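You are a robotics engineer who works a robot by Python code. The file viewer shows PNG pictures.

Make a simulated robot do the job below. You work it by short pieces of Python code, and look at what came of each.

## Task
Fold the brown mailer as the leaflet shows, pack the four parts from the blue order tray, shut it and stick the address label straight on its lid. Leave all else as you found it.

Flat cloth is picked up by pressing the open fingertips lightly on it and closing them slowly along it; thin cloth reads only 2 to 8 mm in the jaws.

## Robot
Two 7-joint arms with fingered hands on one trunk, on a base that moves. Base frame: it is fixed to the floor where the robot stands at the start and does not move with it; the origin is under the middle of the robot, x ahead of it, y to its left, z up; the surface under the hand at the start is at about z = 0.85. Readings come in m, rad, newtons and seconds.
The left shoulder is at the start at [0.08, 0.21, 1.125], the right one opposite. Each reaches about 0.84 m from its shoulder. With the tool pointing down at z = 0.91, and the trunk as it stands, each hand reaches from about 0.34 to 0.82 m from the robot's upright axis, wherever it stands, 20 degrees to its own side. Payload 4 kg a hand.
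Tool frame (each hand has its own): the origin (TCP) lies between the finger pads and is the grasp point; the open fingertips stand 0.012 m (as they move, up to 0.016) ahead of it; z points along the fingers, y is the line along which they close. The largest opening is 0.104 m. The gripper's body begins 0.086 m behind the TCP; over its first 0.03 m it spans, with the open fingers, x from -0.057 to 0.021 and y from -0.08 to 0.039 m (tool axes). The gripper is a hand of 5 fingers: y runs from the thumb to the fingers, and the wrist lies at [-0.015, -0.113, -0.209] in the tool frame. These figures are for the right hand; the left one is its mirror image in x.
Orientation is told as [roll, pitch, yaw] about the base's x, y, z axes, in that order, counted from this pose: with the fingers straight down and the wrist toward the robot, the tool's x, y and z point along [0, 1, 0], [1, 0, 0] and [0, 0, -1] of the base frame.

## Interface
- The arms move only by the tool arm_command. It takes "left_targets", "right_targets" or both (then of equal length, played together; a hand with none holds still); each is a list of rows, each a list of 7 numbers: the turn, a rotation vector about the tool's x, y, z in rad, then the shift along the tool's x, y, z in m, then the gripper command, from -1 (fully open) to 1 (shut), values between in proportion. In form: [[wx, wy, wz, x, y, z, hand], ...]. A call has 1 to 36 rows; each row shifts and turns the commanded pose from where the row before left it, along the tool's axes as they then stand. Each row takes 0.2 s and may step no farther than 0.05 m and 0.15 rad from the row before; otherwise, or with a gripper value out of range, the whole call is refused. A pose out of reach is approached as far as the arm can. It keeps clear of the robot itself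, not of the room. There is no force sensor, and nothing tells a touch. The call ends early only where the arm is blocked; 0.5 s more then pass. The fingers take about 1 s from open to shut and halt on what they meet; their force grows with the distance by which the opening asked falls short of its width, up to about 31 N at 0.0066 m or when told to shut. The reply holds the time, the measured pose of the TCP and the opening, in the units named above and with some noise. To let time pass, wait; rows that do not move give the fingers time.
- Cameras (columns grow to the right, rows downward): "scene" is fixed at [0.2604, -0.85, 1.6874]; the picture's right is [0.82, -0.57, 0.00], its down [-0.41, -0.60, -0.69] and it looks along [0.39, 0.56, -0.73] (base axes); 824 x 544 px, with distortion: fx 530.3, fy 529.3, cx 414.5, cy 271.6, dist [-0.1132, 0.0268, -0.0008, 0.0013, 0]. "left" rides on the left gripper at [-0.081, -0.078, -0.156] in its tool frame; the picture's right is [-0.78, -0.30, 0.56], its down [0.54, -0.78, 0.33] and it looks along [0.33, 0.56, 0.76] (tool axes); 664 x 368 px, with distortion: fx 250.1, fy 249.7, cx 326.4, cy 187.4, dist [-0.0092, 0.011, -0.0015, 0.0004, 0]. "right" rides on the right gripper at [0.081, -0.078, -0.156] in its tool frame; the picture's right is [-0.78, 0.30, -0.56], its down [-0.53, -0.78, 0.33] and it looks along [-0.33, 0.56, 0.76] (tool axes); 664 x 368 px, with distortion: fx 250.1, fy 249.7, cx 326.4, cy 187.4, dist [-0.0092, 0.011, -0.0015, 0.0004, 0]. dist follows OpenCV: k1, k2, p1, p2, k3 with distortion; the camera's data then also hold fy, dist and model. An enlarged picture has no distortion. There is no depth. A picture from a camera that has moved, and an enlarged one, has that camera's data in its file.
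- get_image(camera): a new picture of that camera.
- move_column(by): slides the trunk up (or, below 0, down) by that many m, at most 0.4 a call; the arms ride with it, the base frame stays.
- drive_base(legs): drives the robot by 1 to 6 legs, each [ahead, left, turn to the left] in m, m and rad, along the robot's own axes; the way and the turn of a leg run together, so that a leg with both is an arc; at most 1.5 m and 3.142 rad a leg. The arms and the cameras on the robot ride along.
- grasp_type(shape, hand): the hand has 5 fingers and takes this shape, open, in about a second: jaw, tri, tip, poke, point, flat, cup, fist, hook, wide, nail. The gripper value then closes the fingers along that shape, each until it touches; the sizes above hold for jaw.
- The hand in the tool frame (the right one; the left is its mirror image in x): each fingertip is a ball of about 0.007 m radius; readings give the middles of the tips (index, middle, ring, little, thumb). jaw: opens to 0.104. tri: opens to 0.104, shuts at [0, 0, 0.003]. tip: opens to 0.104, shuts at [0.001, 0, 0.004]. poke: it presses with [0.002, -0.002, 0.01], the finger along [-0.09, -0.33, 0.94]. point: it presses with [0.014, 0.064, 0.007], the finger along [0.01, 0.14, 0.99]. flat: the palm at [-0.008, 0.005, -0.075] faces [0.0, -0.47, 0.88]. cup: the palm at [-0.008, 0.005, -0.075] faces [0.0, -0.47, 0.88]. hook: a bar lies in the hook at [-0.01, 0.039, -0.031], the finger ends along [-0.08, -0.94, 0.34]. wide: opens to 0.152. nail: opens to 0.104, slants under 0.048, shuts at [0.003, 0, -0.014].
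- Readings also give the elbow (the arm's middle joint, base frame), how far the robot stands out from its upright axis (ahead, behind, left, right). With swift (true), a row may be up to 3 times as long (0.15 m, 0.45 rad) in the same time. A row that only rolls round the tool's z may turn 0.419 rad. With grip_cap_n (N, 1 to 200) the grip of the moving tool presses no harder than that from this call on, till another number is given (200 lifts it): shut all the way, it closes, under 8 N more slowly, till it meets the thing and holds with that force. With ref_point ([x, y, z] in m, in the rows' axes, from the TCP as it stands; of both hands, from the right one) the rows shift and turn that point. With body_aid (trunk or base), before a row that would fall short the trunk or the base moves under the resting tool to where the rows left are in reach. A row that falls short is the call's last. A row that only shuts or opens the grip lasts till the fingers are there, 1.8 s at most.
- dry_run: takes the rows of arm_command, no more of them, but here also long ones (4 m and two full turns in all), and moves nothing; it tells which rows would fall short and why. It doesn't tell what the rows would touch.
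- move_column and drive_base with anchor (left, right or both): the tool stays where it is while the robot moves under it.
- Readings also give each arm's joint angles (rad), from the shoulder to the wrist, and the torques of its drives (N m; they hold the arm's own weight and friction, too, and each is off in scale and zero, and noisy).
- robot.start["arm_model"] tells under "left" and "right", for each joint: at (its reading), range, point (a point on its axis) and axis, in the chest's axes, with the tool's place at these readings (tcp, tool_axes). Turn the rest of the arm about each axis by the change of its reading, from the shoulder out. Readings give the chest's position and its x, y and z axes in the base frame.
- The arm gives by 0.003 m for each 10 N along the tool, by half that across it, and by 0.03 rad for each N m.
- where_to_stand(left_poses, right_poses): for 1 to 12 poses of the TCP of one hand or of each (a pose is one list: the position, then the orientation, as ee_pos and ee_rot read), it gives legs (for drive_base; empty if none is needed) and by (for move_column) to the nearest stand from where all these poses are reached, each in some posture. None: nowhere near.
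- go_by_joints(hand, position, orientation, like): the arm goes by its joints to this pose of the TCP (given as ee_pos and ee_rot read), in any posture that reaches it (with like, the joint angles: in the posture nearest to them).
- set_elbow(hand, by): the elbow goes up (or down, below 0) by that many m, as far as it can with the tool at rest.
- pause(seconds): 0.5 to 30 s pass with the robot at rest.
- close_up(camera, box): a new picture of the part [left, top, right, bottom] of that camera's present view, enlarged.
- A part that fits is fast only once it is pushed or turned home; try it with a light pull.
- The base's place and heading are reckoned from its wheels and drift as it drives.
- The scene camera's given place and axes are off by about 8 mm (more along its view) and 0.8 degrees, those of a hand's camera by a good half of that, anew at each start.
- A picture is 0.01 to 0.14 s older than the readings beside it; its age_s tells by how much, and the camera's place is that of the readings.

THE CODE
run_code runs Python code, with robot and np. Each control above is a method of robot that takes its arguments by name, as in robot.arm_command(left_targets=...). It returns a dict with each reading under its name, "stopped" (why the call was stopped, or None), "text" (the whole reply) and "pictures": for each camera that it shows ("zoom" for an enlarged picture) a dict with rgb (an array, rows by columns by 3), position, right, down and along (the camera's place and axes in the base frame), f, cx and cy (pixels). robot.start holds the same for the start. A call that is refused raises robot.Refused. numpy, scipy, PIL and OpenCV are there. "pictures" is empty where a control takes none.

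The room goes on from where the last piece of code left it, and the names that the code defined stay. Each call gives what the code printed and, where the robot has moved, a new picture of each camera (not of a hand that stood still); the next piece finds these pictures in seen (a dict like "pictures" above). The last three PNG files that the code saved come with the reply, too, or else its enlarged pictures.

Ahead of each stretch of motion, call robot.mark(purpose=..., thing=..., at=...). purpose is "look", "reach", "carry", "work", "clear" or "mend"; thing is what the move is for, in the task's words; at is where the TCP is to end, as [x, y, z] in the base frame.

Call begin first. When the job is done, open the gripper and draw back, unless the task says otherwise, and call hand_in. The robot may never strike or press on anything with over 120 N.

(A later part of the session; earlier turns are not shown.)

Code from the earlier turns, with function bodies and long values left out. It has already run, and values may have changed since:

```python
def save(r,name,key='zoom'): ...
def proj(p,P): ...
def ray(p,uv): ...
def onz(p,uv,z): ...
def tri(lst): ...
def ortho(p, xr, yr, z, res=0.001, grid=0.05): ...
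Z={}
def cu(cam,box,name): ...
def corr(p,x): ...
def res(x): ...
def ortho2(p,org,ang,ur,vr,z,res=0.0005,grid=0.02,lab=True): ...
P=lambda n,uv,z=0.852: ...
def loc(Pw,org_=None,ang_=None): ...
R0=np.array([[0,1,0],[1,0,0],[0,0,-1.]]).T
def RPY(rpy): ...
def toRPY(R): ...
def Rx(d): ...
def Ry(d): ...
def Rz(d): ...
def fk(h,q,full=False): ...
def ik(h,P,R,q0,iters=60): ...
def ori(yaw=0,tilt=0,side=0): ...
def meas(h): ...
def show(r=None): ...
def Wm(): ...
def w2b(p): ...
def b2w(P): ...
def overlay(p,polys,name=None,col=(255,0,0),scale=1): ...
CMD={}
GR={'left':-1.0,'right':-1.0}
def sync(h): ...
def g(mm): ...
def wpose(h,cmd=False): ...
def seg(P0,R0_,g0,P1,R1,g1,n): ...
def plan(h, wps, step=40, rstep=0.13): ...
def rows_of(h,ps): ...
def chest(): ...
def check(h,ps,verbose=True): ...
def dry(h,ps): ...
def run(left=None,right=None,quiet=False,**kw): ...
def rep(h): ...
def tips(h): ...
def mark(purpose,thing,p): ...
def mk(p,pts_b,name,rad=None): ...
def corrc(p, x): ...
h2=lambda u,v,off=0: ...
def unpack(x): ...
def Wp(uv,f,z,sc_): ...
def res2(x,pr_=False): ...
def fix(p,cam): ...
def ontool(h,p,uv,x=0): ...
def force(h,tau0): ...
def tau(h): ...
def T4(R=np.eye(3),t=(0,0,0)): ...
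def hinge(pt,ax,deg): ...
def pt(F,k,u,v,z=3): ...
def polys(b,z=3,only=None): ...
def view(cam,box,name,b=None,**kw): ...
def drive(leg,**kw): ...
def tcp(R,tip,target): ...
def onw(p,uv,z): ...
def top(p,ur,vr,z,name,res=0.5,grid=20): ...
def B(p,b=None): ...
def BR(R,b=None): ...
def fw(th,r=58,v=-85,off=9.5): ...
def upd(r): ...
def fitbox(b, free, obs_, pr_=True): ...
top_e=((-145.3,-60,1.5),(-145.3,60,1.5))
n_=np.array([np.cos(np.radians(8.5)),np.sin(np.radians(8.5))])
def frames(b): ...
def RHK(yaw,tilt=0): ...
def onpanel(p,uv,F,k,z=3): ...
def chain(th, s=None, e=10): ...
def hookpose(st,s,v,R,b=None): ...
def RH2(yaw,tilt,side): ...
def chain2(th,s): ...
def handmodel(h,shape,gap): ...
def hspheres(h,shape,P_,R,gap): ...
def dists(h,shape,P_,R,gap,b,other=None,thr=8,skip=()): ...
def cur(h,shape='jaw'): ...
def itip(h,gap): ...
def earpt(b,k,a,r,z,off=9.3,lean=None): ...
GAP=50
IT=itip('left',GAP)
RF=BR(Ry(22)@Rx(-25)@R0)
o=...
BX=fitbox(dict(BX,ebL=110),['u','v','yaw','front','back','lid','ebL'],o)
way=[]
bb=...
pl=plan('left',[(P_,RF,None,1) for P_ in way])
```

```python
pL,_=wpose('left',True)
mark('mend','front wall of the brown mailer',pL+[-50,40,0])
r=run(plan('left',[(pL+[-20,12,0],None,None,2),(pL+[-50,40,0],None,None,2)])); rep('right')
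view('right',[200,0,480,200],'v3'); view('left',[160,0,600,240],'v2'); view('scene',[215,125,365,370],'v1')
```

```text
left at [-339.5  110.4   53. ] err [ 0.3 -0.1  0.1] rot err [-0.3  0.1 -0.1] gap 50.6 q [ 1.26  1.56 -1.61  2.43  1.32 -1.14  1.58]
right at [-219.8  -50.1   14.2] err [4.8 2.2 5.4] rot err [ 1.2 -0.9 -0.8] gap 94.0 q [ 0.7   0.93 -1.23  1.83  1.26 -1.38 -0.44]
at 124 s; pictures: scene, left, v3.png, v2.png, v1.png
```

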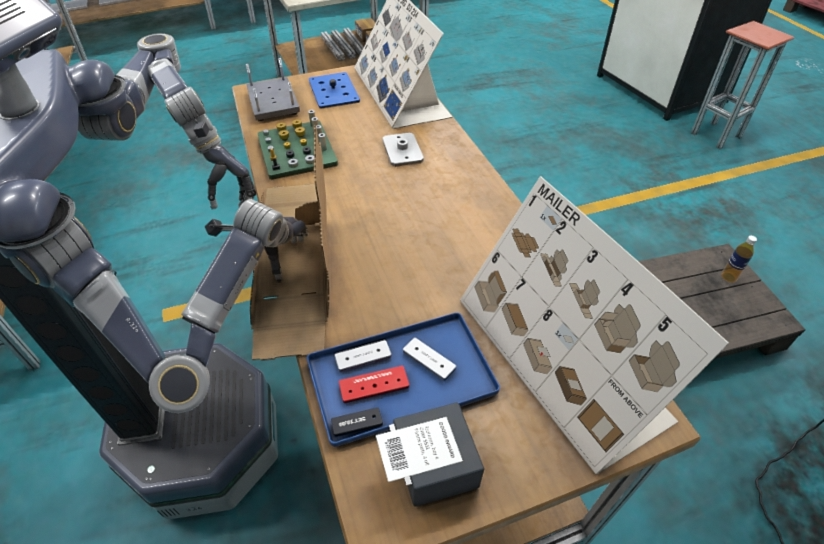

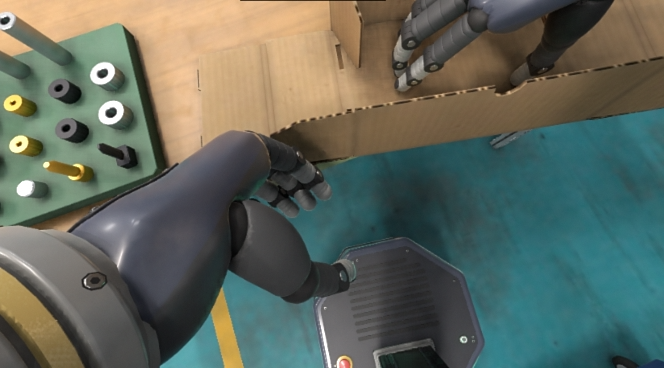

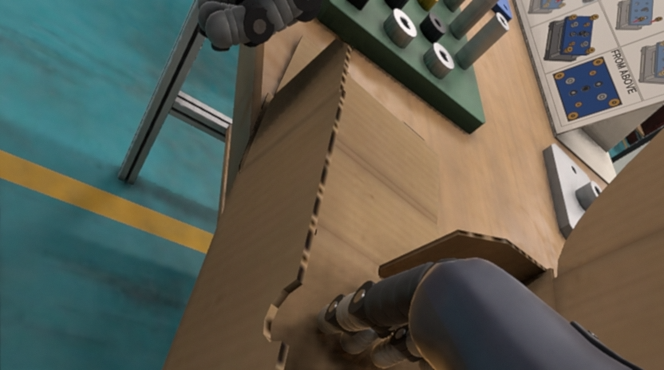

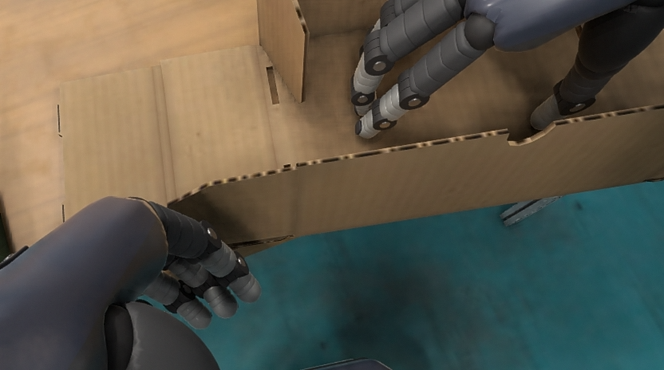

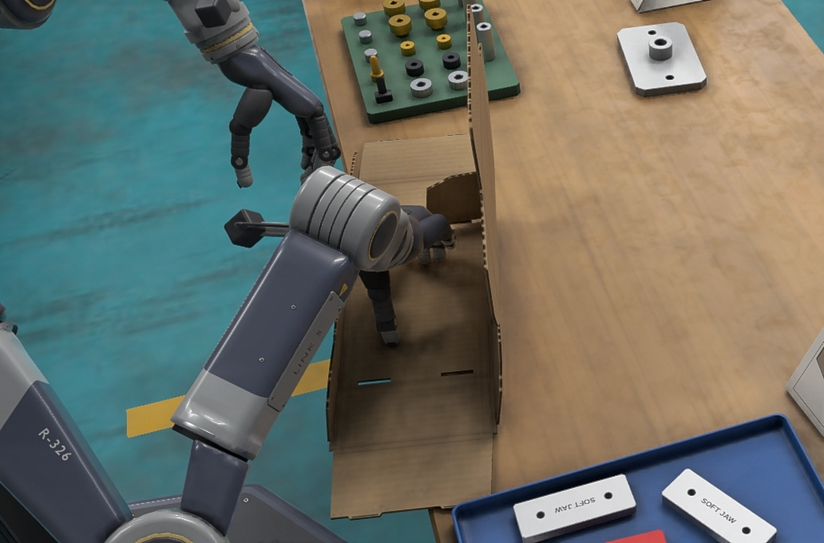

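```python
o=[(Z['v1'],(333,517),'iR',(-68.4,-262)),(Z['v1'],(375,381),'base',(-39.3,-109)),(Z['v1'],(457,373),'base',(39.3,-109)),(Z['v1'],(467,135),'iL',(68.4,262)),(Z['v1'],(362,143),'iL',(-68.4,262)),
(Z['v2'],(61,83),'iL',(68.4,262)),(Z['v2'],(273,85),'base',(39.3,109)),(Z['v2'],(306,32),'ebL',(127.5,182.3,1.5)),(Z['v2'],(508,132),'front',(-145.3,10.7,1.5)),(Z['v2'],(400,148),'front')+top_e,(Z['v2'],(296,165),'front',(-145.3,112.5,1.5)),
(Z['v3'],(380,270),'ebL',(81.5,182.3,1.5)),(Z['v3'],(461,232),'ebL',(127.5,182.3,1.5)),(Z['v3'],(513,243),'ebL',(140.3,157.5,1.5)),(Z['v3'],(320,208),'front')+top_e,(Z['v1'],(497,320),'back',(146,-112.5,1.5)),(Z['v1'],(502,385),'ebR',(127.5,-182.3,1.5)),(Z['v1'],(484,255),'wR',(261,-166.7,1.5))]
BX=fitbox(dict(BX,yaw=-4,back=84),['u','v','yaw','front','back','lid','ebL'],o)
for n in ('v1','v2','v3'): overlay(Z[n],polys(BX),n+'.png')
def inside(p): return p[0]*n_[0]+p[1]*n_[1]+249.7
def edges(b):
    F=frames(b)
    for k,u,v in [('base',-74.5,116),('base',-74.5,-116),('iL',-68,262),('iR',-68,-262),('iR',68,-262),('iL',68,262)]:
        p=pt(F,k,u,v,0); print(k,u,v,p.round(0),'inside',round(inside(p)),'t',round(p[1]*n_[0]-p[0]*n_[1]))
edges(BX)
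def rel(p,b=None):
    b=b or BX; return (np.asarray(p)-[b['u'],b['v'],0])@Rz(b['yaw'])
print(rel(tips('right')).round(0),[round(inside(p)) for p in tips('right')],rel(tips('left')).round(0))
```

```text
{'u': -207.1, 'v': -43.2, 'yaw': -3.0, 'front': 103.2, 'back': 78.4, 'lid': 12.5, 'ebL': 107.6} res [ 1.6  2.4  3.2 12.7  0.6  5.5  2.1  3.3  2.7  0.7  1.   1.8  1.1  5.7
  3.1  4.3  3.6 13.8]
base -74.5 116 [-275.   77.    0.] inside -11 t 116
base -74.5 -116 [-288. -155.    0.] inside -58 t -111
iL -68 262 [-261.  222.    0.] inside 24 t 258
iR -68 -262 [-289. -301.    0.] inside -81 t -255
iR 68 -262 [-153. -308.    0.] inside 53 t -282
iL 68 262 [-125.  215.    0.] inside 158 t 231
[[ -8.  53.  12.]
 [  7.  48.  11.]
 [ 25.  47.  16.]
 [ 40.  40.  33.]
 [-24. -63.  12.]] [41, 55, 72, 86, 2] [[-110.  145.   40.]
 [-116.  160.   33.]
 [-119.  176.   30.]
 [-121.  194.   34.]
 [-171.  140.   62.]]
at 124 s; pictures: v1.png, v2.png, v3.png
```

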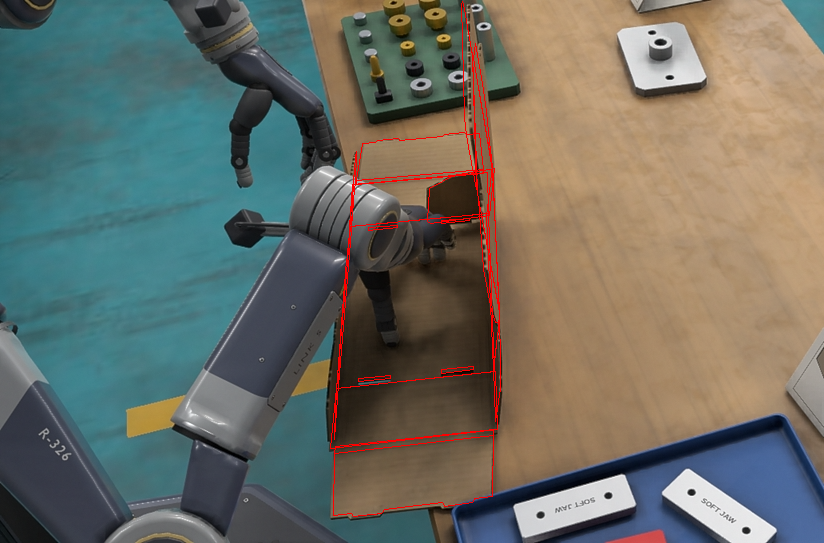

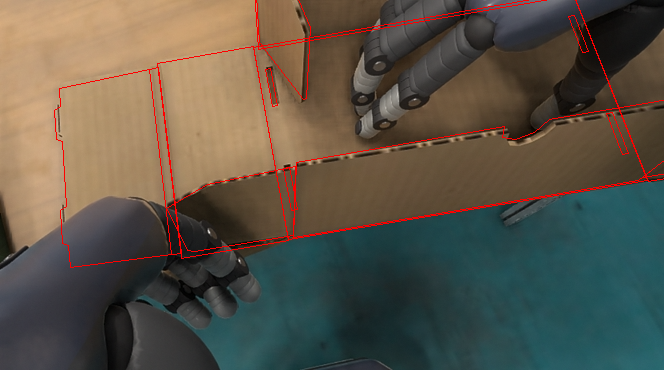

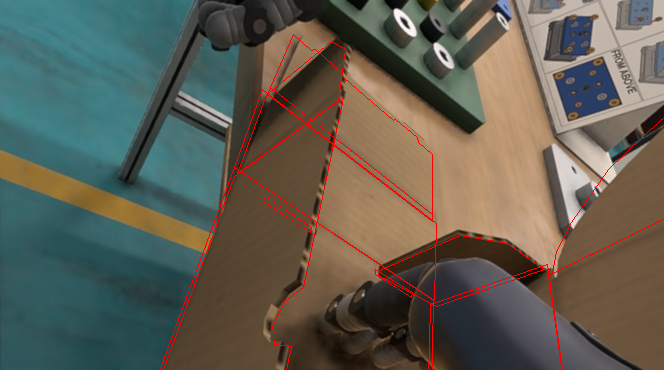

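```python
pR,RRc=wpose('right',True); pm,Rm=wpose('right')
RW=BR(Ry(15)@Rx(-12)@R0)
def wallin(th,r,v,b=None): return pt(frames(dict(b or BX,front=th)),'front',-74.5-r,v,3+7.8)
way=[(tcp(RW,IT,B((-98,125,92))),103),(tcp(RW,IT,B((-52,76,90))),103),(tcp(RW,IT,B((-45,72,56))),103)]+[(tcp(RW,IT,wallin(t,53,72)),t) for t in (98,85,72,61)]
for P_,t in way: print(t,P_.round(0),dists('left','jaw',P_,RW,GAP,dict(BX,front=t),cur('right')))
pl=plan('left',[(P_,RW,None,n) for (P_,t),n in zip(way,[3,2,2,1,1,1,1])]); check('left',pl); dry('left',pl)
```

```text
103 [-328.   95.  102.] {}
103 [-285.   44.  100.] {'front': ('middle_tip', 8)}
103 [-278.   39.   66.] {'front': ('middle_tip', 8)}
98 [-291.   40.   63.] {'front': ('middle_tip', 0), 'efL': ('little_tip', 2)}
85 [-303.   41.   66.] {'front': ('middle_tip', -1), 'efL': ('ring_tip', 3)}
72 [-315.   41.   65.] {'front': ('middle_tip', -2), 'efL': ('ring_tip', 2)}
61 [-325.   42.   63.] {'front': ('middle_tip', -2), 'efL': ('ring_tip', 2)}
left ik worst 0.0001 end q [ 0.67  1.77 -1.58  2.31  1.31 -1.28  1.76]
left dry: every row is in reach
left fingertips at the last pose, as now bent (base frame): [[0.461, 0.087, 0.9], [0.468, 0.102, 0.896], [0.476, 0.116, 0.896], [0.487, 0.13, 0.904], [0.408, 0.12, 0.916]]
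at 126 s; pictures: scene
```

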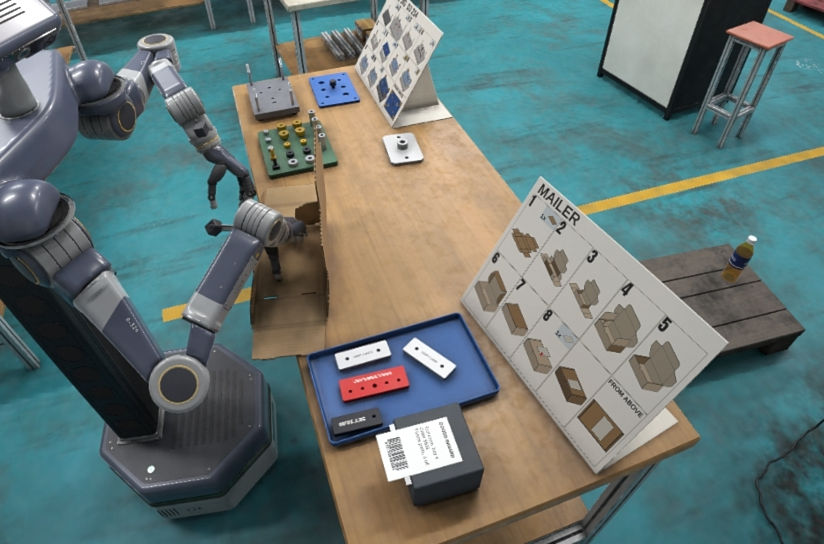

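```python
mark('mend','front wall of the brown mailer',way[-1][0])
back=[(tcp(RW,IT,wallin(t,55,72)),RW,None,1) for t in (78,97)]
pl=plan('left',[(P_,RW,None,n) for (P_,t),n in zip(way,[3,2,2,1,1,1,1])]+[(None,None,None,1)]+back)
pr=plan('right',[(pR+[3,1,-2],None,None,3)])
r=run(pl,pr)
view('right',[200,0,480,200],'v3',dict(BX,front=88)); view('left',[160,0,600,368],'v2',dict(BX,front=88)); view('scene',[215,125,365,370],'v1',dict(BX,front=88))
```

```text
left at [-292.2   39.    64. ] err [-0.6 -1.  -1.4] rot err [-0.1 -0.  -0.2] gap 50.2 q [ 0.68  1.67 -1.56  2.2   1.27 -1.31  1.62]
right at [-220.3  -49.9   13.9] err [1.3 1.4 7.1] rot err [ 1.2 -0.9 -0.4] gap 93.7 q [ 0.7   0.93 -1.24  1.82  1.26 -1.38 -0.45]
at 133 s; pictures: scene, left, v3.png, v2.png, v1.png
```

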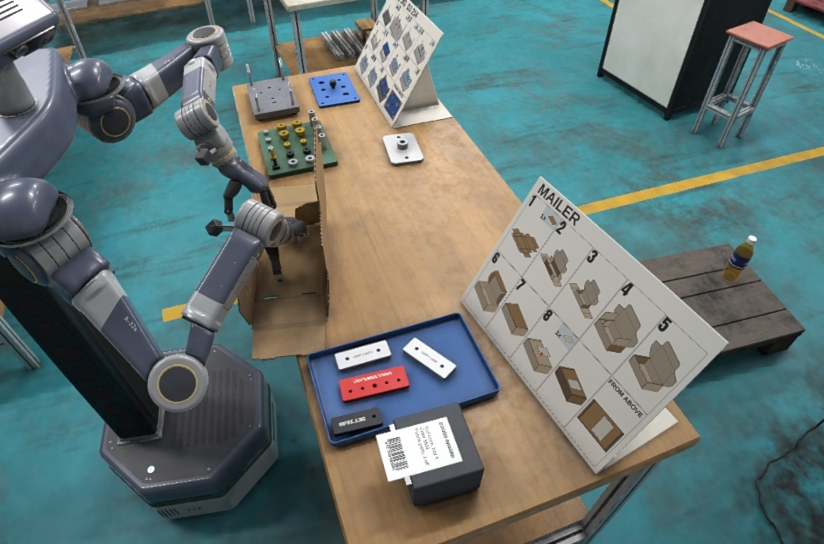

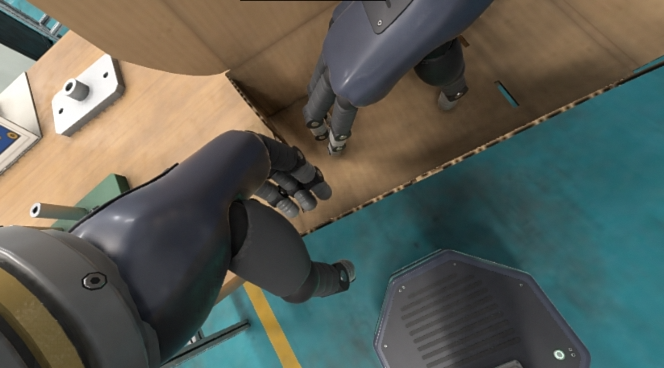

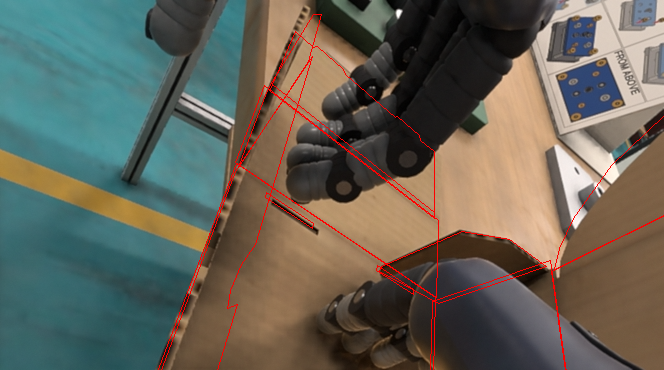

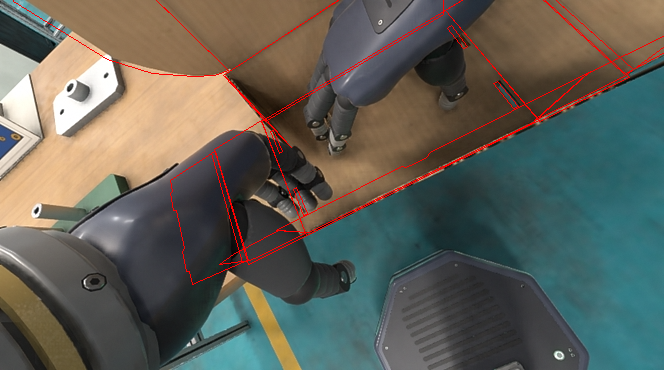

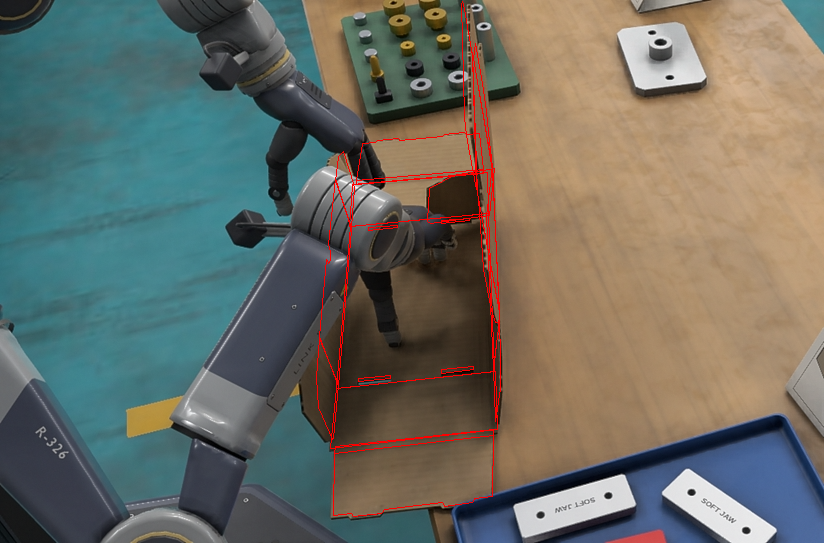

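```python
BX['front']=74
GAP=90; IT=itip('left',GAP); RF=BR(Ry(4)@Rx(-24)@R0)
pL,_=wpose('left',True)
way=[(pL+[0,3,38],RW,50,dict(BX)),(tcp(RF,IT,B((-95,135,92))),RF,GAP,dict(BX)),(tcp(RF,IT,B((-108,160,62))),RF,GAP,dict(BX)),(tcp(RF,IT,B((-102,163,47))),RF,GAP,dict(BX))]
for a,ln in [(5,80),(22,84),(42,86),(62,86),(82,86),(100,86),(114,86),(123,86)]:
    p,bb=earpt(BX,'efL',a,50,46,lean=ln); way.append((tcp(RF,IT,p),RF,GAP,bb))
for P_,R,gp_,bb in way: print(round(bb['efL']),P_.round(0),dists('left','jaw',P_,R,gp_,bb,cur('right')))
pl=plan('left',[(P_,R,g(gp_)) for P_,R,gp_,bb in way]); check('left',pl); dry('left',pl)
```

```text
0 [-292.   43.  103.] {}
0 [-346.  106.   96.] {}
0 [-358.  132.   66.] {'efL': ('index_tip', 7)}
0 [-352.  134.   51.] {'efL': ('middle', 3)}
5 [-337.  134.   49.] {'efL': ('middle', -1)}
22 [-319.  133.   51.] {'efL': ('index_tip', 1)}
42 [-301.  125.   52.] {'efL': ('index_tip', 0)}
62 [-289.  113.   53.] {'efL': ('index_tip', 1)}
82 [-281.   97.   53.] {'efL': ('index_tip', 0)}
100 [-279.   81.   53.] {'efL': ('index_tip', 0)}
114 [-281.   69.   53.] {'efL': ('index_tip', 0)}
123 [-284.   61.   53.] {'efL': ('index_tip', 0)}
left ik worst 0.0202 end q [ 1.03  1.25 -1.62  2.37  0.84 -1.25  1.46]
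left dry: left hand would fall short: row 4, 5, 6 (row 4: the arm would meet the robot's body; short by 0.021 m and 0.07 rad; another posture of the arm reaches the last pose; with body_aid the robot looks for a place from which the rows are in reach)
left fingertips at the last pose, as now bent (base frame): [[0.508, 0.087, 0.898], [0.514, 0.101, 0.891], [0.522, 0.115, 0.888], [0.532, 0.131, 0.892], [0.452, 0.121, 0.9]]
at 136 s; pictures: scene
```

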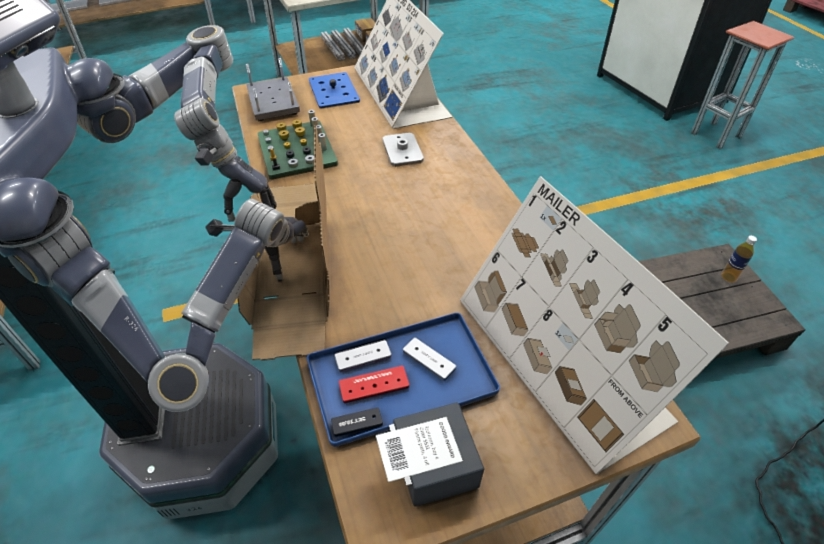

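```python
RF=BR(Rz(-10)@Ry(13)@Rx(-27)@R0)
way=[(pL+[0,3,38],RW,50,dict(BX)),(tcp(RF,IT,B((-92,135,94))),RF,GAP,dict(BX)),(tcp(RF,IT,B((-108,166,64))),RF,GAP,dict(BX)),(tcp(RF,IT,B((-103,170,47))),RF,GAP,dict(BX))]
for a,ln,rr in [(5,80,57),(22,84,55),(42,86,52),(62,86,50),(82,86,50),(100,86,50),(114,86,50),(123,86,50)]:
    p,bb=earpt(BX,'efL',a,rr,45,lean=ln); way.append((tcp(RF,IT,p),RF,GAP,bb))
for P_,R,gp_,bb in way: print(round(bb['efL']),P_.round(0),dists('left','jaw',P_,R,gp_,bb,cur('right')))
pl=plan('left',[(P_,R,g(gp_)) for P_,R,gp_,bb in way]); check('left',pl); dry('left',pl)
```

```text
0 [-292.   43.  103.] {}
0 [-340.  114.  106.] {}
0 [-354.  146.   76.] {'efL': ('index_tip', 8)}
0 [-349.  150.   59.] {'efL': ('middle', 3)}
5 [-332.  150.   55.] {'efL': ('index', -2)}
22 [-313.  146.   58.] {'efL': ('index_tip', 1)}
42 [-296.  135.   59.] {'efL': ('index_tip', 0)}
62 [-285.  121.   59.] {'efL': ('index_tip', 1)}
82 [-277.  105.   60.] {'efL': ('index_tip', 0)}
100 [-276.   90.   60.] {'efL': ('index_tip', 1)}
114 [-278.   77.   60.] {'efL': ('index_tip', 0)}
123 [-281.   70.   60.] {'efL': ('index_tip', 1)}
left ik worst 0.0002 end q [ 1.07  1.36 -1.53  2.2   1.31 -1.14  1.11]
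left dry: every row is in reach
left fingertips at the last pose, as now bent (base frame): [[0.51, 0.09, 0.9], [0.518, 0.103, 0.892], [0.527, 0.116, 0.888], [0.54, 0.13, 0.892], [0.463, 0.133, 0.912]]
at 138 s; pictures: scene
```

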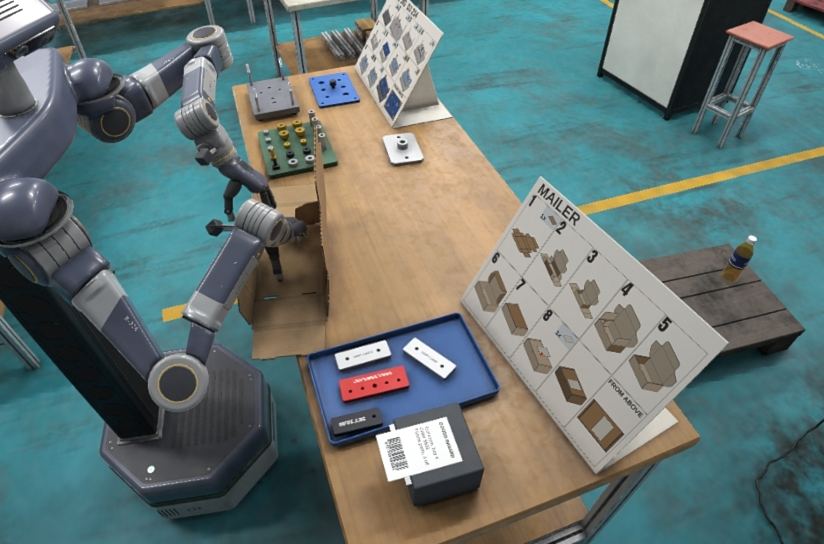

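```python
mark('work','left front corner flap of the brown mailer',way[-1][0])
r=run(plan('left',[(P_,R,g(gp_)) for P_,R,gp_,bb in way[:7]]))
bb=way[6][3]
view('right',[200,0,480,200],'v3',bb); view('left',[160,0,600,368],'v2',bb)
```

```text
left at [-296.2  134.6   58.3] err [-0.1 -0.4 -0.3] rot err [-0.1 -0.   0. ] gap 89.4 q [ 1.37  1.33 -1.51  2.23  1.47 -1.17  0.82]
at 143 s; pictures: scene, left, v3.png, v2.png
```

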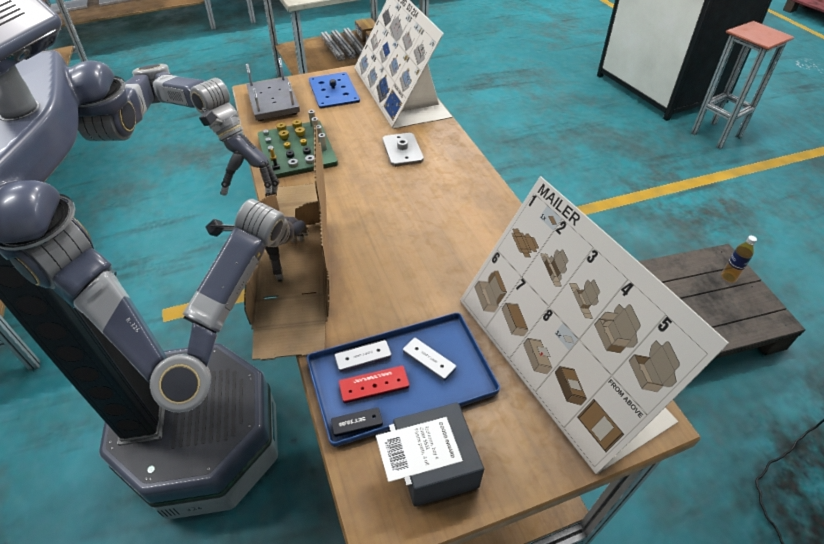

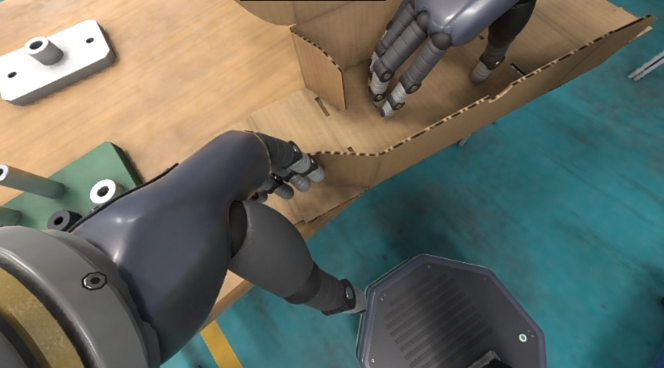

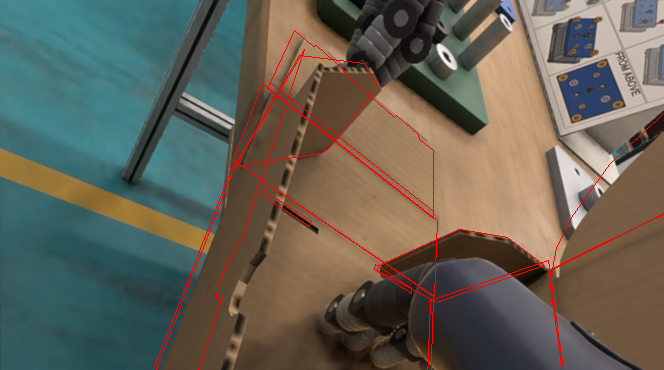

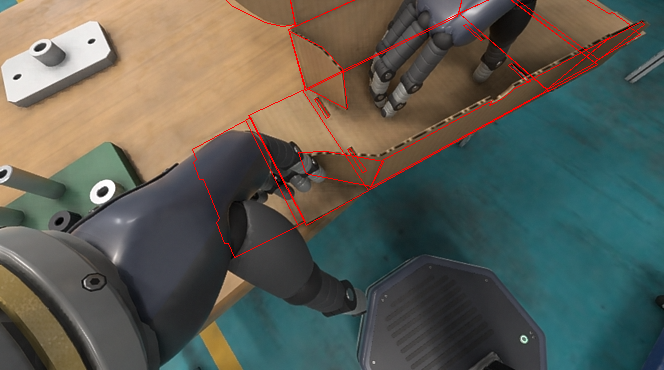

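```python
BX['front']=90
way=[]
for a,hh,rr in [(58,41,52),(78,38,51),(97,37,50),(112,37,50),(121,37,50),(121,37,50),(104,38,51),(80,40,54)]:
    p,bb=earpt(BX,'efL',a,rr,hh,lean=90); way.append((tcp(RF,IT,p),RF,GAP,bb))
print([dists('left','jaw',P_,R,gp_,bb,cur('right')) for P_,R,gp_,bb in way[3:5]])
r=run(plan('left',[(P_,R,g(gp_),1) for P_,R,gp_,bb in way]))
bb=dict(BX,efL=86)
view('right',[200,0,480,200],'v3',bb); view('left',[160,0,600,368],'v2',bb)
```

```text
[{'efL': ('index_tip', 0)}, {'efL': ('index_tip', 0)}]
left at [-269.5  106.5   49.9] err [ 1.3 -0.8 -1.9] rot err [-0.2 -0.1 -0.1] gap 89.5 q [ 1.21  1.32 -1.54  2.16  1.38 -1.13  0.91]
at 149 s; pictures: scene, left, v3.png, v2.png
```

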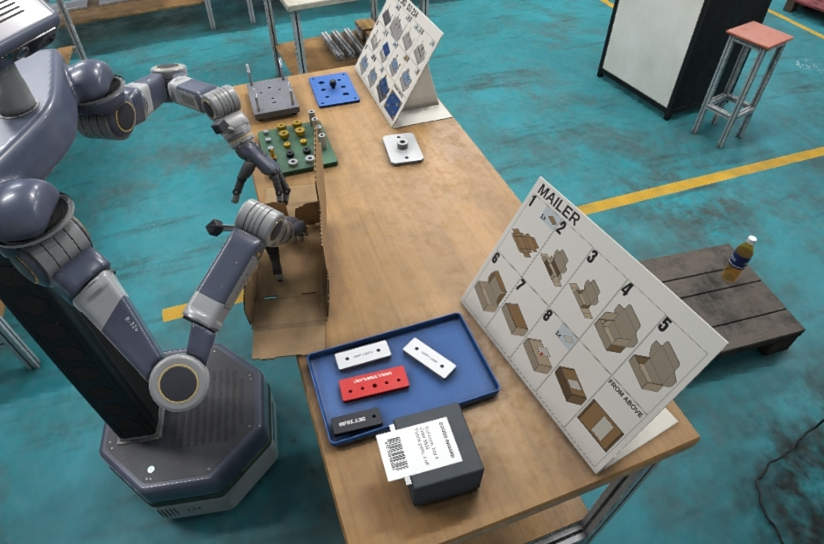

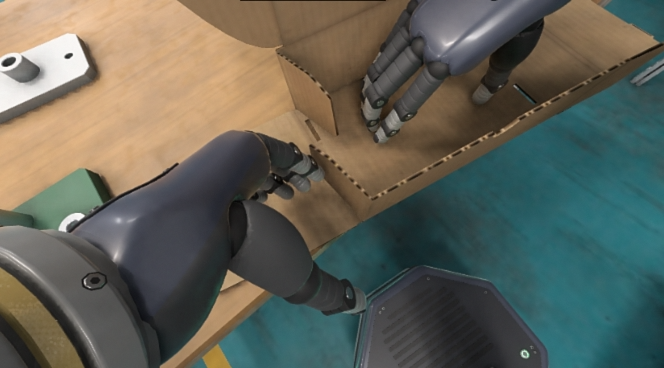

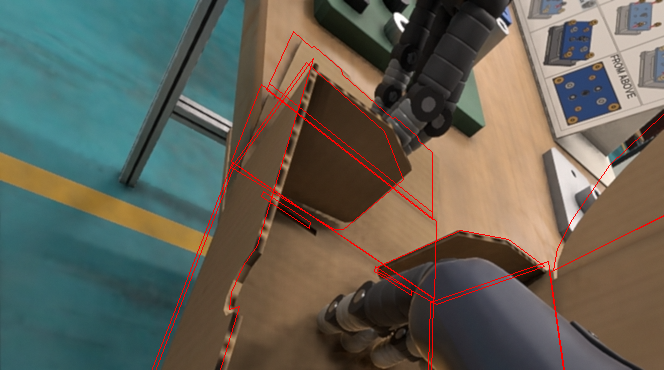

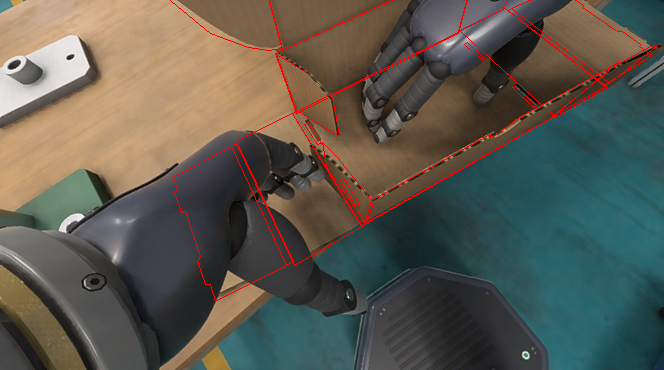

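```python
BX['efL']=84
def pathcheck(pl,pr,b,shapes=('jaw','jaw'),thr=6):
    n=max(len(pl or []),len(pr or []))
    def st_(h,ps,i):
        if not ps: P_,R=CMD[h]; gg=GR[h]
        else: P_,R,gg=ps[min(i,len(ps)-1)]
        return b2w(P_),Wm().T@R,(1-gg)*52
    for i in range(n):
        bb=b[min(i,len(b)-1)] if isinstance(b,list) else b
        L_=st_('left',pl,i); R_=st_('right',pr,i)
        dl=dists('left',shapes[0],*L_,bb,('right',shapes[1])+R_,thr=thr) if pl and i<len(pl) else {}
        dr=dists('right',shapes[1],*R_,bb,('left',shapes[0])+L_,thr=thr) if pr and i<len(pr) else {}
        if dl or dr: print(i,'L',dl,'R',dr)
pL,_=wpose('left',True); pR,_=wpose('right',True)
GAP=50; ITR=itip('right',GAP); RER=BR(Ry(13)@Rx(33)@R0)
hl=B((8,25,8.5)); RHL=BR(ori(-78))
pr=plan('right',[(pR+[0,0,25],None,None,1),(pR+[0,-15,90],BR(ori(66)),g(80),2),(B((5,-150,115)),BR(Rz(30)@Ry(6)@Rx(16)@R0),g(GAP),5),(tcp(RER,ITR,B((70,-215,70))),RER,None,5),(tcp(RER,ITR,B((104,-196,56))),None,None,1),(tcp(RER,ITR,B((102,-150,54))),None,None,2)])
pl=plan('left',[(pL+[0,22,20],None,None,2),(B((-30,150,125)),BR(Rz(-30)@Ry(6)@Rx(-14)@R0),None,4),(hl+[-6,8,105],RHL,-1,7),(hl+[0,0,30],None,None,2),(hl+[0,0,9],None,None,1),(hl,None,None,2)])
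pathcheck(pl,pr,BX); check('left',pl); check('right',pr); dry('left',pl); dry('right',pr)
```

```text
15 L {'base': ('middle_tip', 3)} R {}
16 L {'base': ('middle_tip', -1), 'bench': ('middle_tip', 2)} R {}
17 L {'base': ('middle_tip', -6), 'bench': ('middle_tip', -3)} R {}
left ik worst 0.0 end q [ 0.55  1.28 -1.5   1.63  1.52 -1.05 -0.4 ]
right ik worst 0.0 end q [ 0.99  0.9  -0.98  1.73  1.13 -1.51  0.7 ]
left dry: every row is in reach
left fingertips at the last pose, as now bent (base frame): [[0.51, -0.049, 0.853], [0.527, -0.054, 0.853], [0.542, -0.059, 0.857], [0.558, -0.062, 0.873], [0.543, 0.051, 0.853]]
right dry: every row is in reach
right fingertips at the last pose, as now bent (base frame): [[0.558, -0.211, 0.897], [0.55, -0.223, 0.887], [0.542, -0.237, 0.881], [0.53, -0.256, 0.888], [0.455, -0.165, 0.921]]
at 152 s; pictures: scene
```

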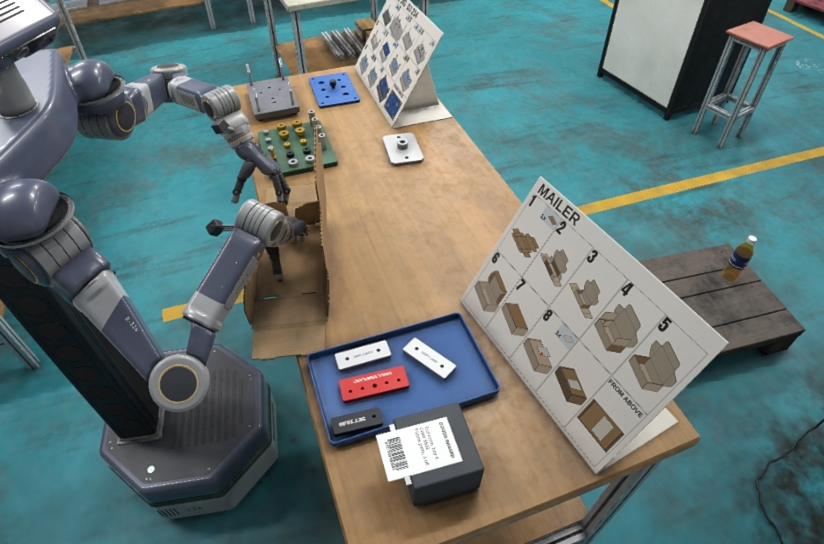

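```python
mark('reach','right back corner flap of the brown mailer',b2w(pr[-1][0]))
r=run(pl,pr); print(rel(tips('left')).round(0),rel(tips('right')).round(0))
view('right',[100,0,500,300],'v3',BX); view('left',[200,0,664,368],'v2',BX); view('scene',[215,125,385,370],'v1',BX)
```

```text
left at [-198.8  -19.1   13.9] err [-1.1 -0.4  5.4] rot err [-1.3 -0.7 -0.1] gap 96.2 q [ 0.57  1.28 -1.49  1.66  1.52 -1.04 -0.4 ]
right at [-145.5 -204.5   61.5] err [-0.8 -0.8  0.6] rot err [ 0.2 -0.3 -0.1] gap 49.3 q [ 1.    0.89 -0.98  1.75  1.12 -1.52  0.7 ]
[[ 13. -34.  13.]
 [ 29. -31.  11.]
 [ 47. -29.  15.]
 [ 61. -22.  35.]
 [ -6.  83.  11.]] [[ 102. -150.   54.]
 [ 100. -164.   46.]
 [  98. -181.   39.]
 [ 101. -200.   41.]
 [  36. -156.   66.]]
at 158 s; pictures: scene, right, left, v3.png, v2.png, v1.png
```

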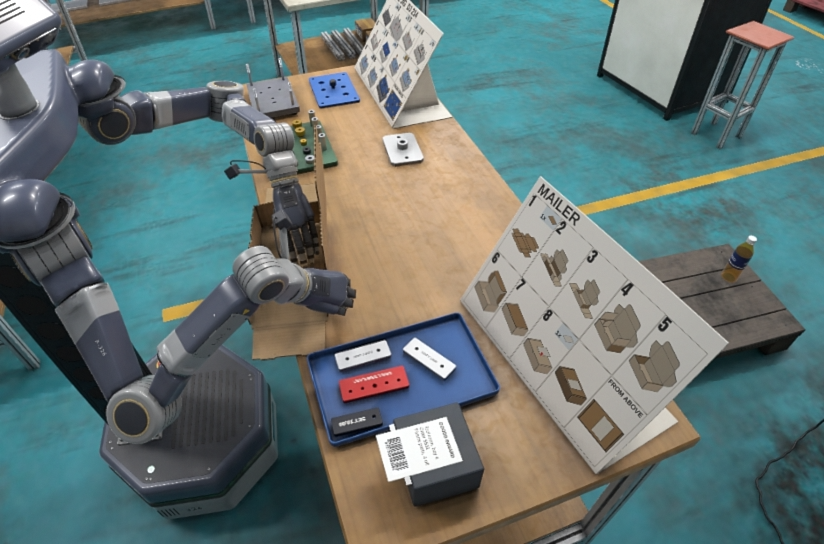

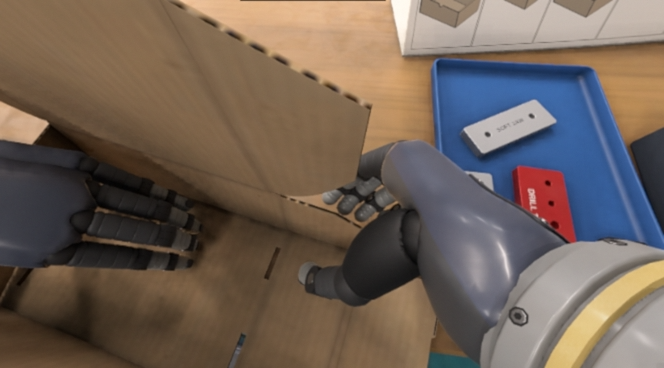

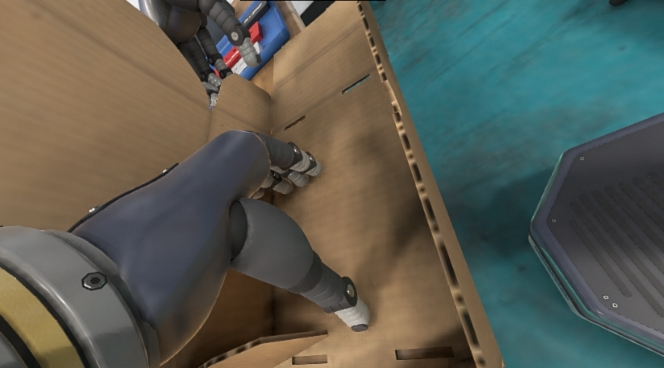

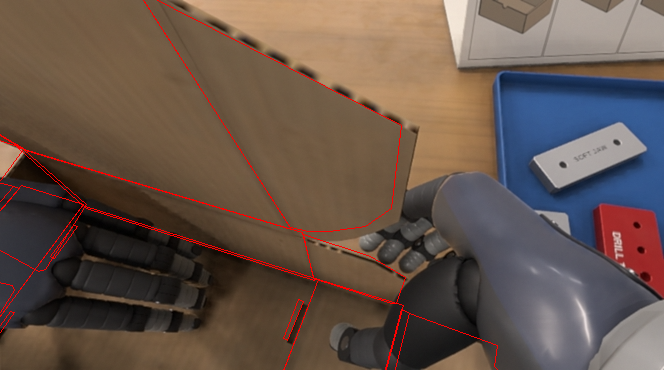

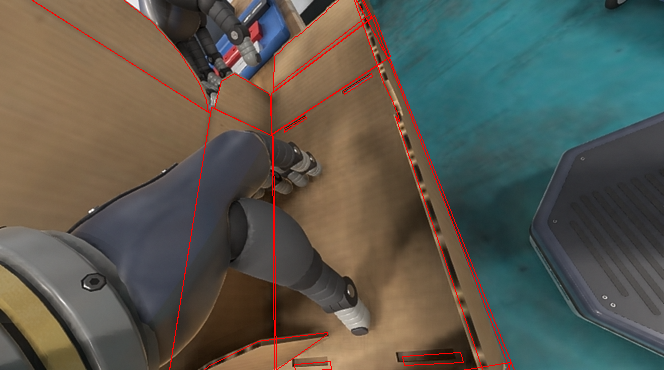

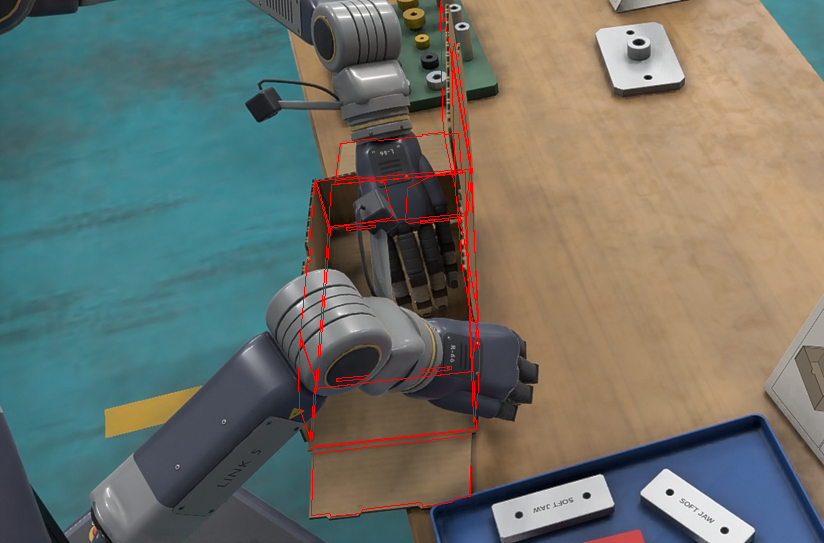

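```python
BX['v']-=1
way=[]
for a,ln,rr,hh,sd in [(3,80,33,52,33),(14,84,33,52,33),(30,87,34,52,33),(48,88,36,50,32),(68,88,42,44,29),(88,88,48,37,26),(105,87,50,33,24),(116,87,50,32,24),(121,87,50,32,24),(121,87,50,32,24),(104,87,51,33,24),(80,87,54,36,24)]:
    R=BR(Ry(11)@Rx(sd)@R0); p,bb=earpt(BX,'ebR',a,rr,hh,lean=ln); P_=tcp(R,ITR,p); way.append((P_,R,bb)); print(a,dists('right','jaw',P_,R,GAP,bb,cur('left')))
pr=plan('right',[(P_,R,None,1) for P_,R,bb in way]); check('right',pr)
mark('work','right back corner flap of the brown mailer',way[8][0])
r=run(None,pr)
bb=dict(BX,back=87,ebR=85)
view('right',[100,0,500,368],'v3',bb); view('left',[150,0,500,250],'v2',bb); view('scene',[215,125,385,370],'v1',bb)
```

```text
3 {'ebR': ('index_tip', 0)}
14 {'ebR': ('index_tip', 0)}
30 {'ebR': ('index_tip', 1)}
48 {'ebR': ('index_tip', 0)}
68 {'ebR': ('index_tip', 0)}
88 {'ebR': ('index_tip', 1)}
105 {'ebR': ('index_tip', 1)}
116 {'ebR': ('index_tip', 1)}
121 {'ebR': ('index_tip', 1)}
121 {'ebR': ('index_tip', 1)}
104 {'ebR': ('index_tip', 1)}
80 {'ebR': ('index_tip', 1)}
right ik worst 0.0001 end q [ 1.11  0.8  -1.12  2.08  0.95 -1.64  0.8 ]
right at [-218.9 -182.4   44.4] err [ 2.  -0.3 -1.1] rot err [ 0.2 -0.4 -0.1] gap 50.5 q [ 1.12  0.78 -1.13  2.09  0.94 -1.63  0.8 ]
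at 161 s; pictures: scene, right, v3.png, v2.png, v1.png
```

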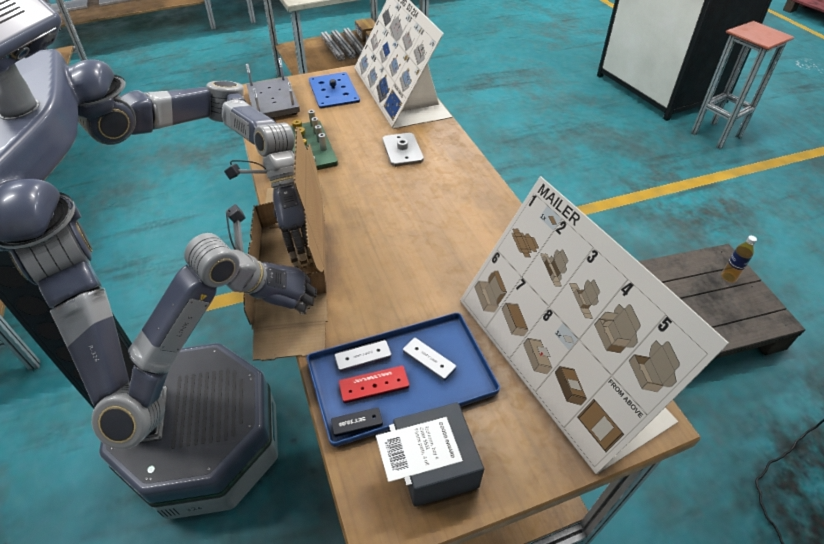

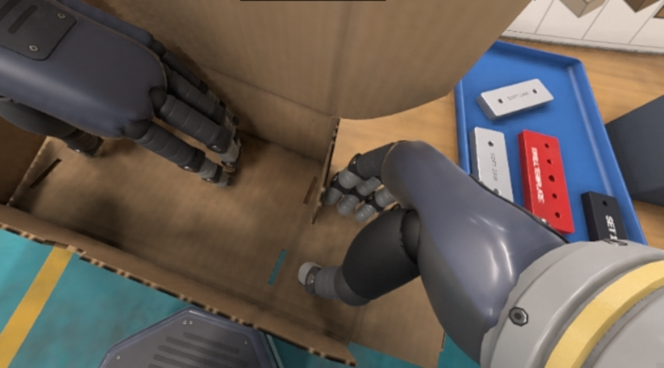

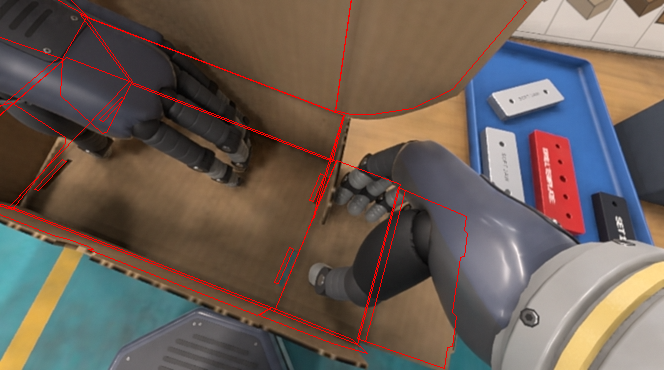

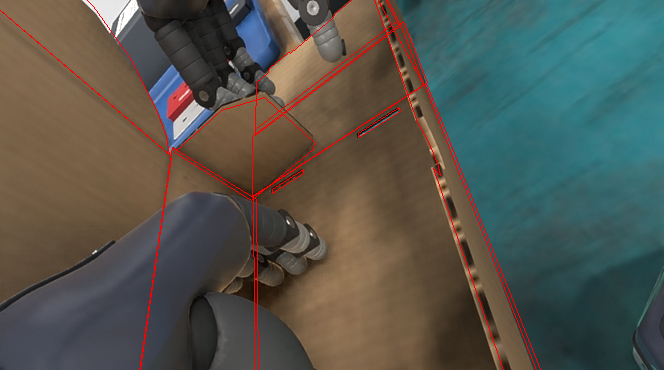

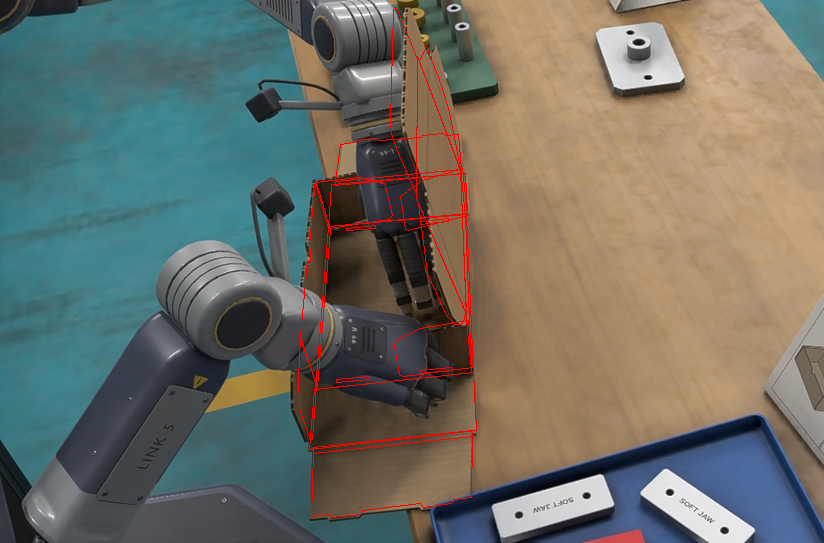

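```python
BX.update(back=87,ebR=83,front=87,lid=10)
GAP=80; ITR=itip('right',GAP)
def earR(yw,tl,sd):
    R=BR(Rz(yw)@Ry(tl)@Rx(sd)@R0)
    way=[(tcp(BR(Ry(11)@Rx(24)@R0),itip('right',50),B((22,-175,42))),BR(Ry(11)@Rx(24)@R0),60,BX),(tcp(R,ITR,B((-15,-204,46))),R,GAP,BX),(tcp(R,ITR,B((-90,-202,44))),R,GAP,BX),(tcp(R,ITR,B((-97,-174,41))),R,GAP,BX)]
    for a,ln,rr,hh in [(5,88,59,40),(22,89,56,40),(42,90,53,40),(62,90,51,39),(82,90,50,38),(100,90,50,37),(114,90,50,37),(122,90,50,37),(122,90,50,37),(104,90,51,38),(78,90,54,40)]:
        p,bb=earpt(BX,'efR',a,rr,hh,lean=ln); way.append((tcp(R,ITR,p),R,GAP,bb))
    return way
way=earR(18,16,27)
for P_,R,gp_,bb in way: print(round(bb['efR']),P_.round(0),dists('right','jaw',P_,R,gp_,bb,cur('left')))
pr=plan('right',[(P_,R,g(gp_)) for P_,R,gp_,bb in way]); check('right',pr); dry('right',pr); pathcheck(None,pr[:9],BX)
```

```text
0 [-226. -225.   49.] {}
0 [-275. -265.   59.] {}
0 [-350. -259.   57.] {}
0 [-355. -231.   54.] {'efR': ('middle', 5)}
5 [-338. -231.   53.] {'efR': ('index', -4)}
22 [-321. -227.   53.] {'efR': ('index', -2)}
42 [-303. -218.   53.] {'efR': ('index_tip', 1)}
62 [-290. -206.   52.] {'efR': ('index_tip', 1)}
82 [-282. -190.   51.] {'efR': ('index_tip', 1)}
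100 [-279. -175.   50.] {'efR': ('index_tip', 0)}
114 [-279. -162.   50.] {'efR': ('index_tip', 0), 'ebR': ('middle', 5)}
122 [-281. -155.   50.] {'efR': ('index_tip', 0), 'ebR': ('middle', 5)}
122 [-281. -155.   50.] {'efR': ('index_tip', 0), 'ebR': ('middle', 5)}
104 [-277. -171.   51.] {'efR': ('index_tip', 0)}
78 [-280. -194.   53.] {'efR': ('index_tip', 0)}
right ik worst 0.0002 end q [ 1.22  0.82 -1.09  2.07  1.28 -1.76  0.52]
right dry: every row is in reach
right fingertips at the last pose, as now bent (base frame): [[0.416, -0.126, 0.891], [0.411, -0.141, 0.884], [0.408, -0.158, 0.88], [0.409, -0.176, 0.883], [0.352, -0.122, 0.907]]
7 L {} R {'efR': ('middle', 5)}
8 L {} R {'efR': ('index', -9)}
at 161 s; pictures: scene
```

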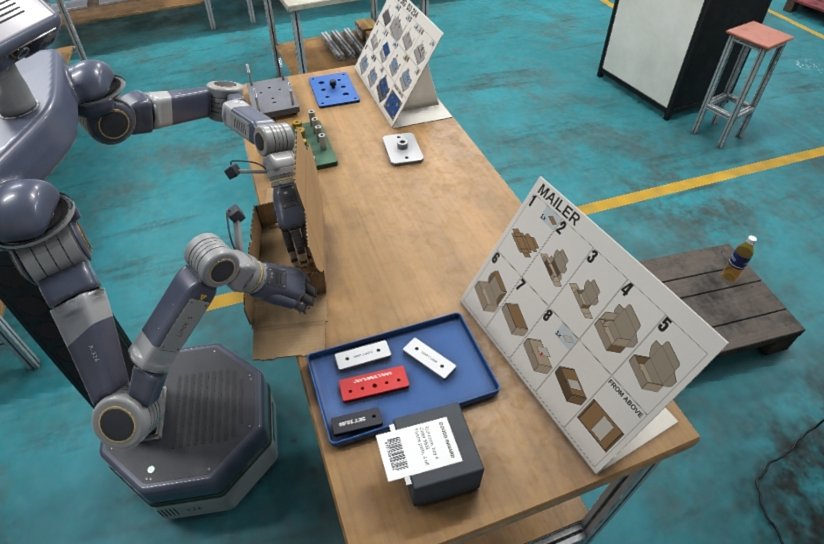

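```python
mark('work','right front corner flap of the brown mailer',way[11][0])
r=run(None,pr)
bb=dict(BX,front=90,efR=84)
view('right',[100,0,500,368],'v3',bb); view('left',[200,0,664,368],'v2',bb); view('scene',[215,125,385,370],'v1',bb)
```

```text
right at [-280.3 -192.1   51.6] err [-0.8  2.2 -1.5] rot err [-0.1 -0.   0.1] gap 80.0 q [ 1.27  0.89 -1.18  2.08  1.32 -1.67  0.55]
at 168 s; pictures: scene, right, left, v3.png, v2.png, v1.png
```

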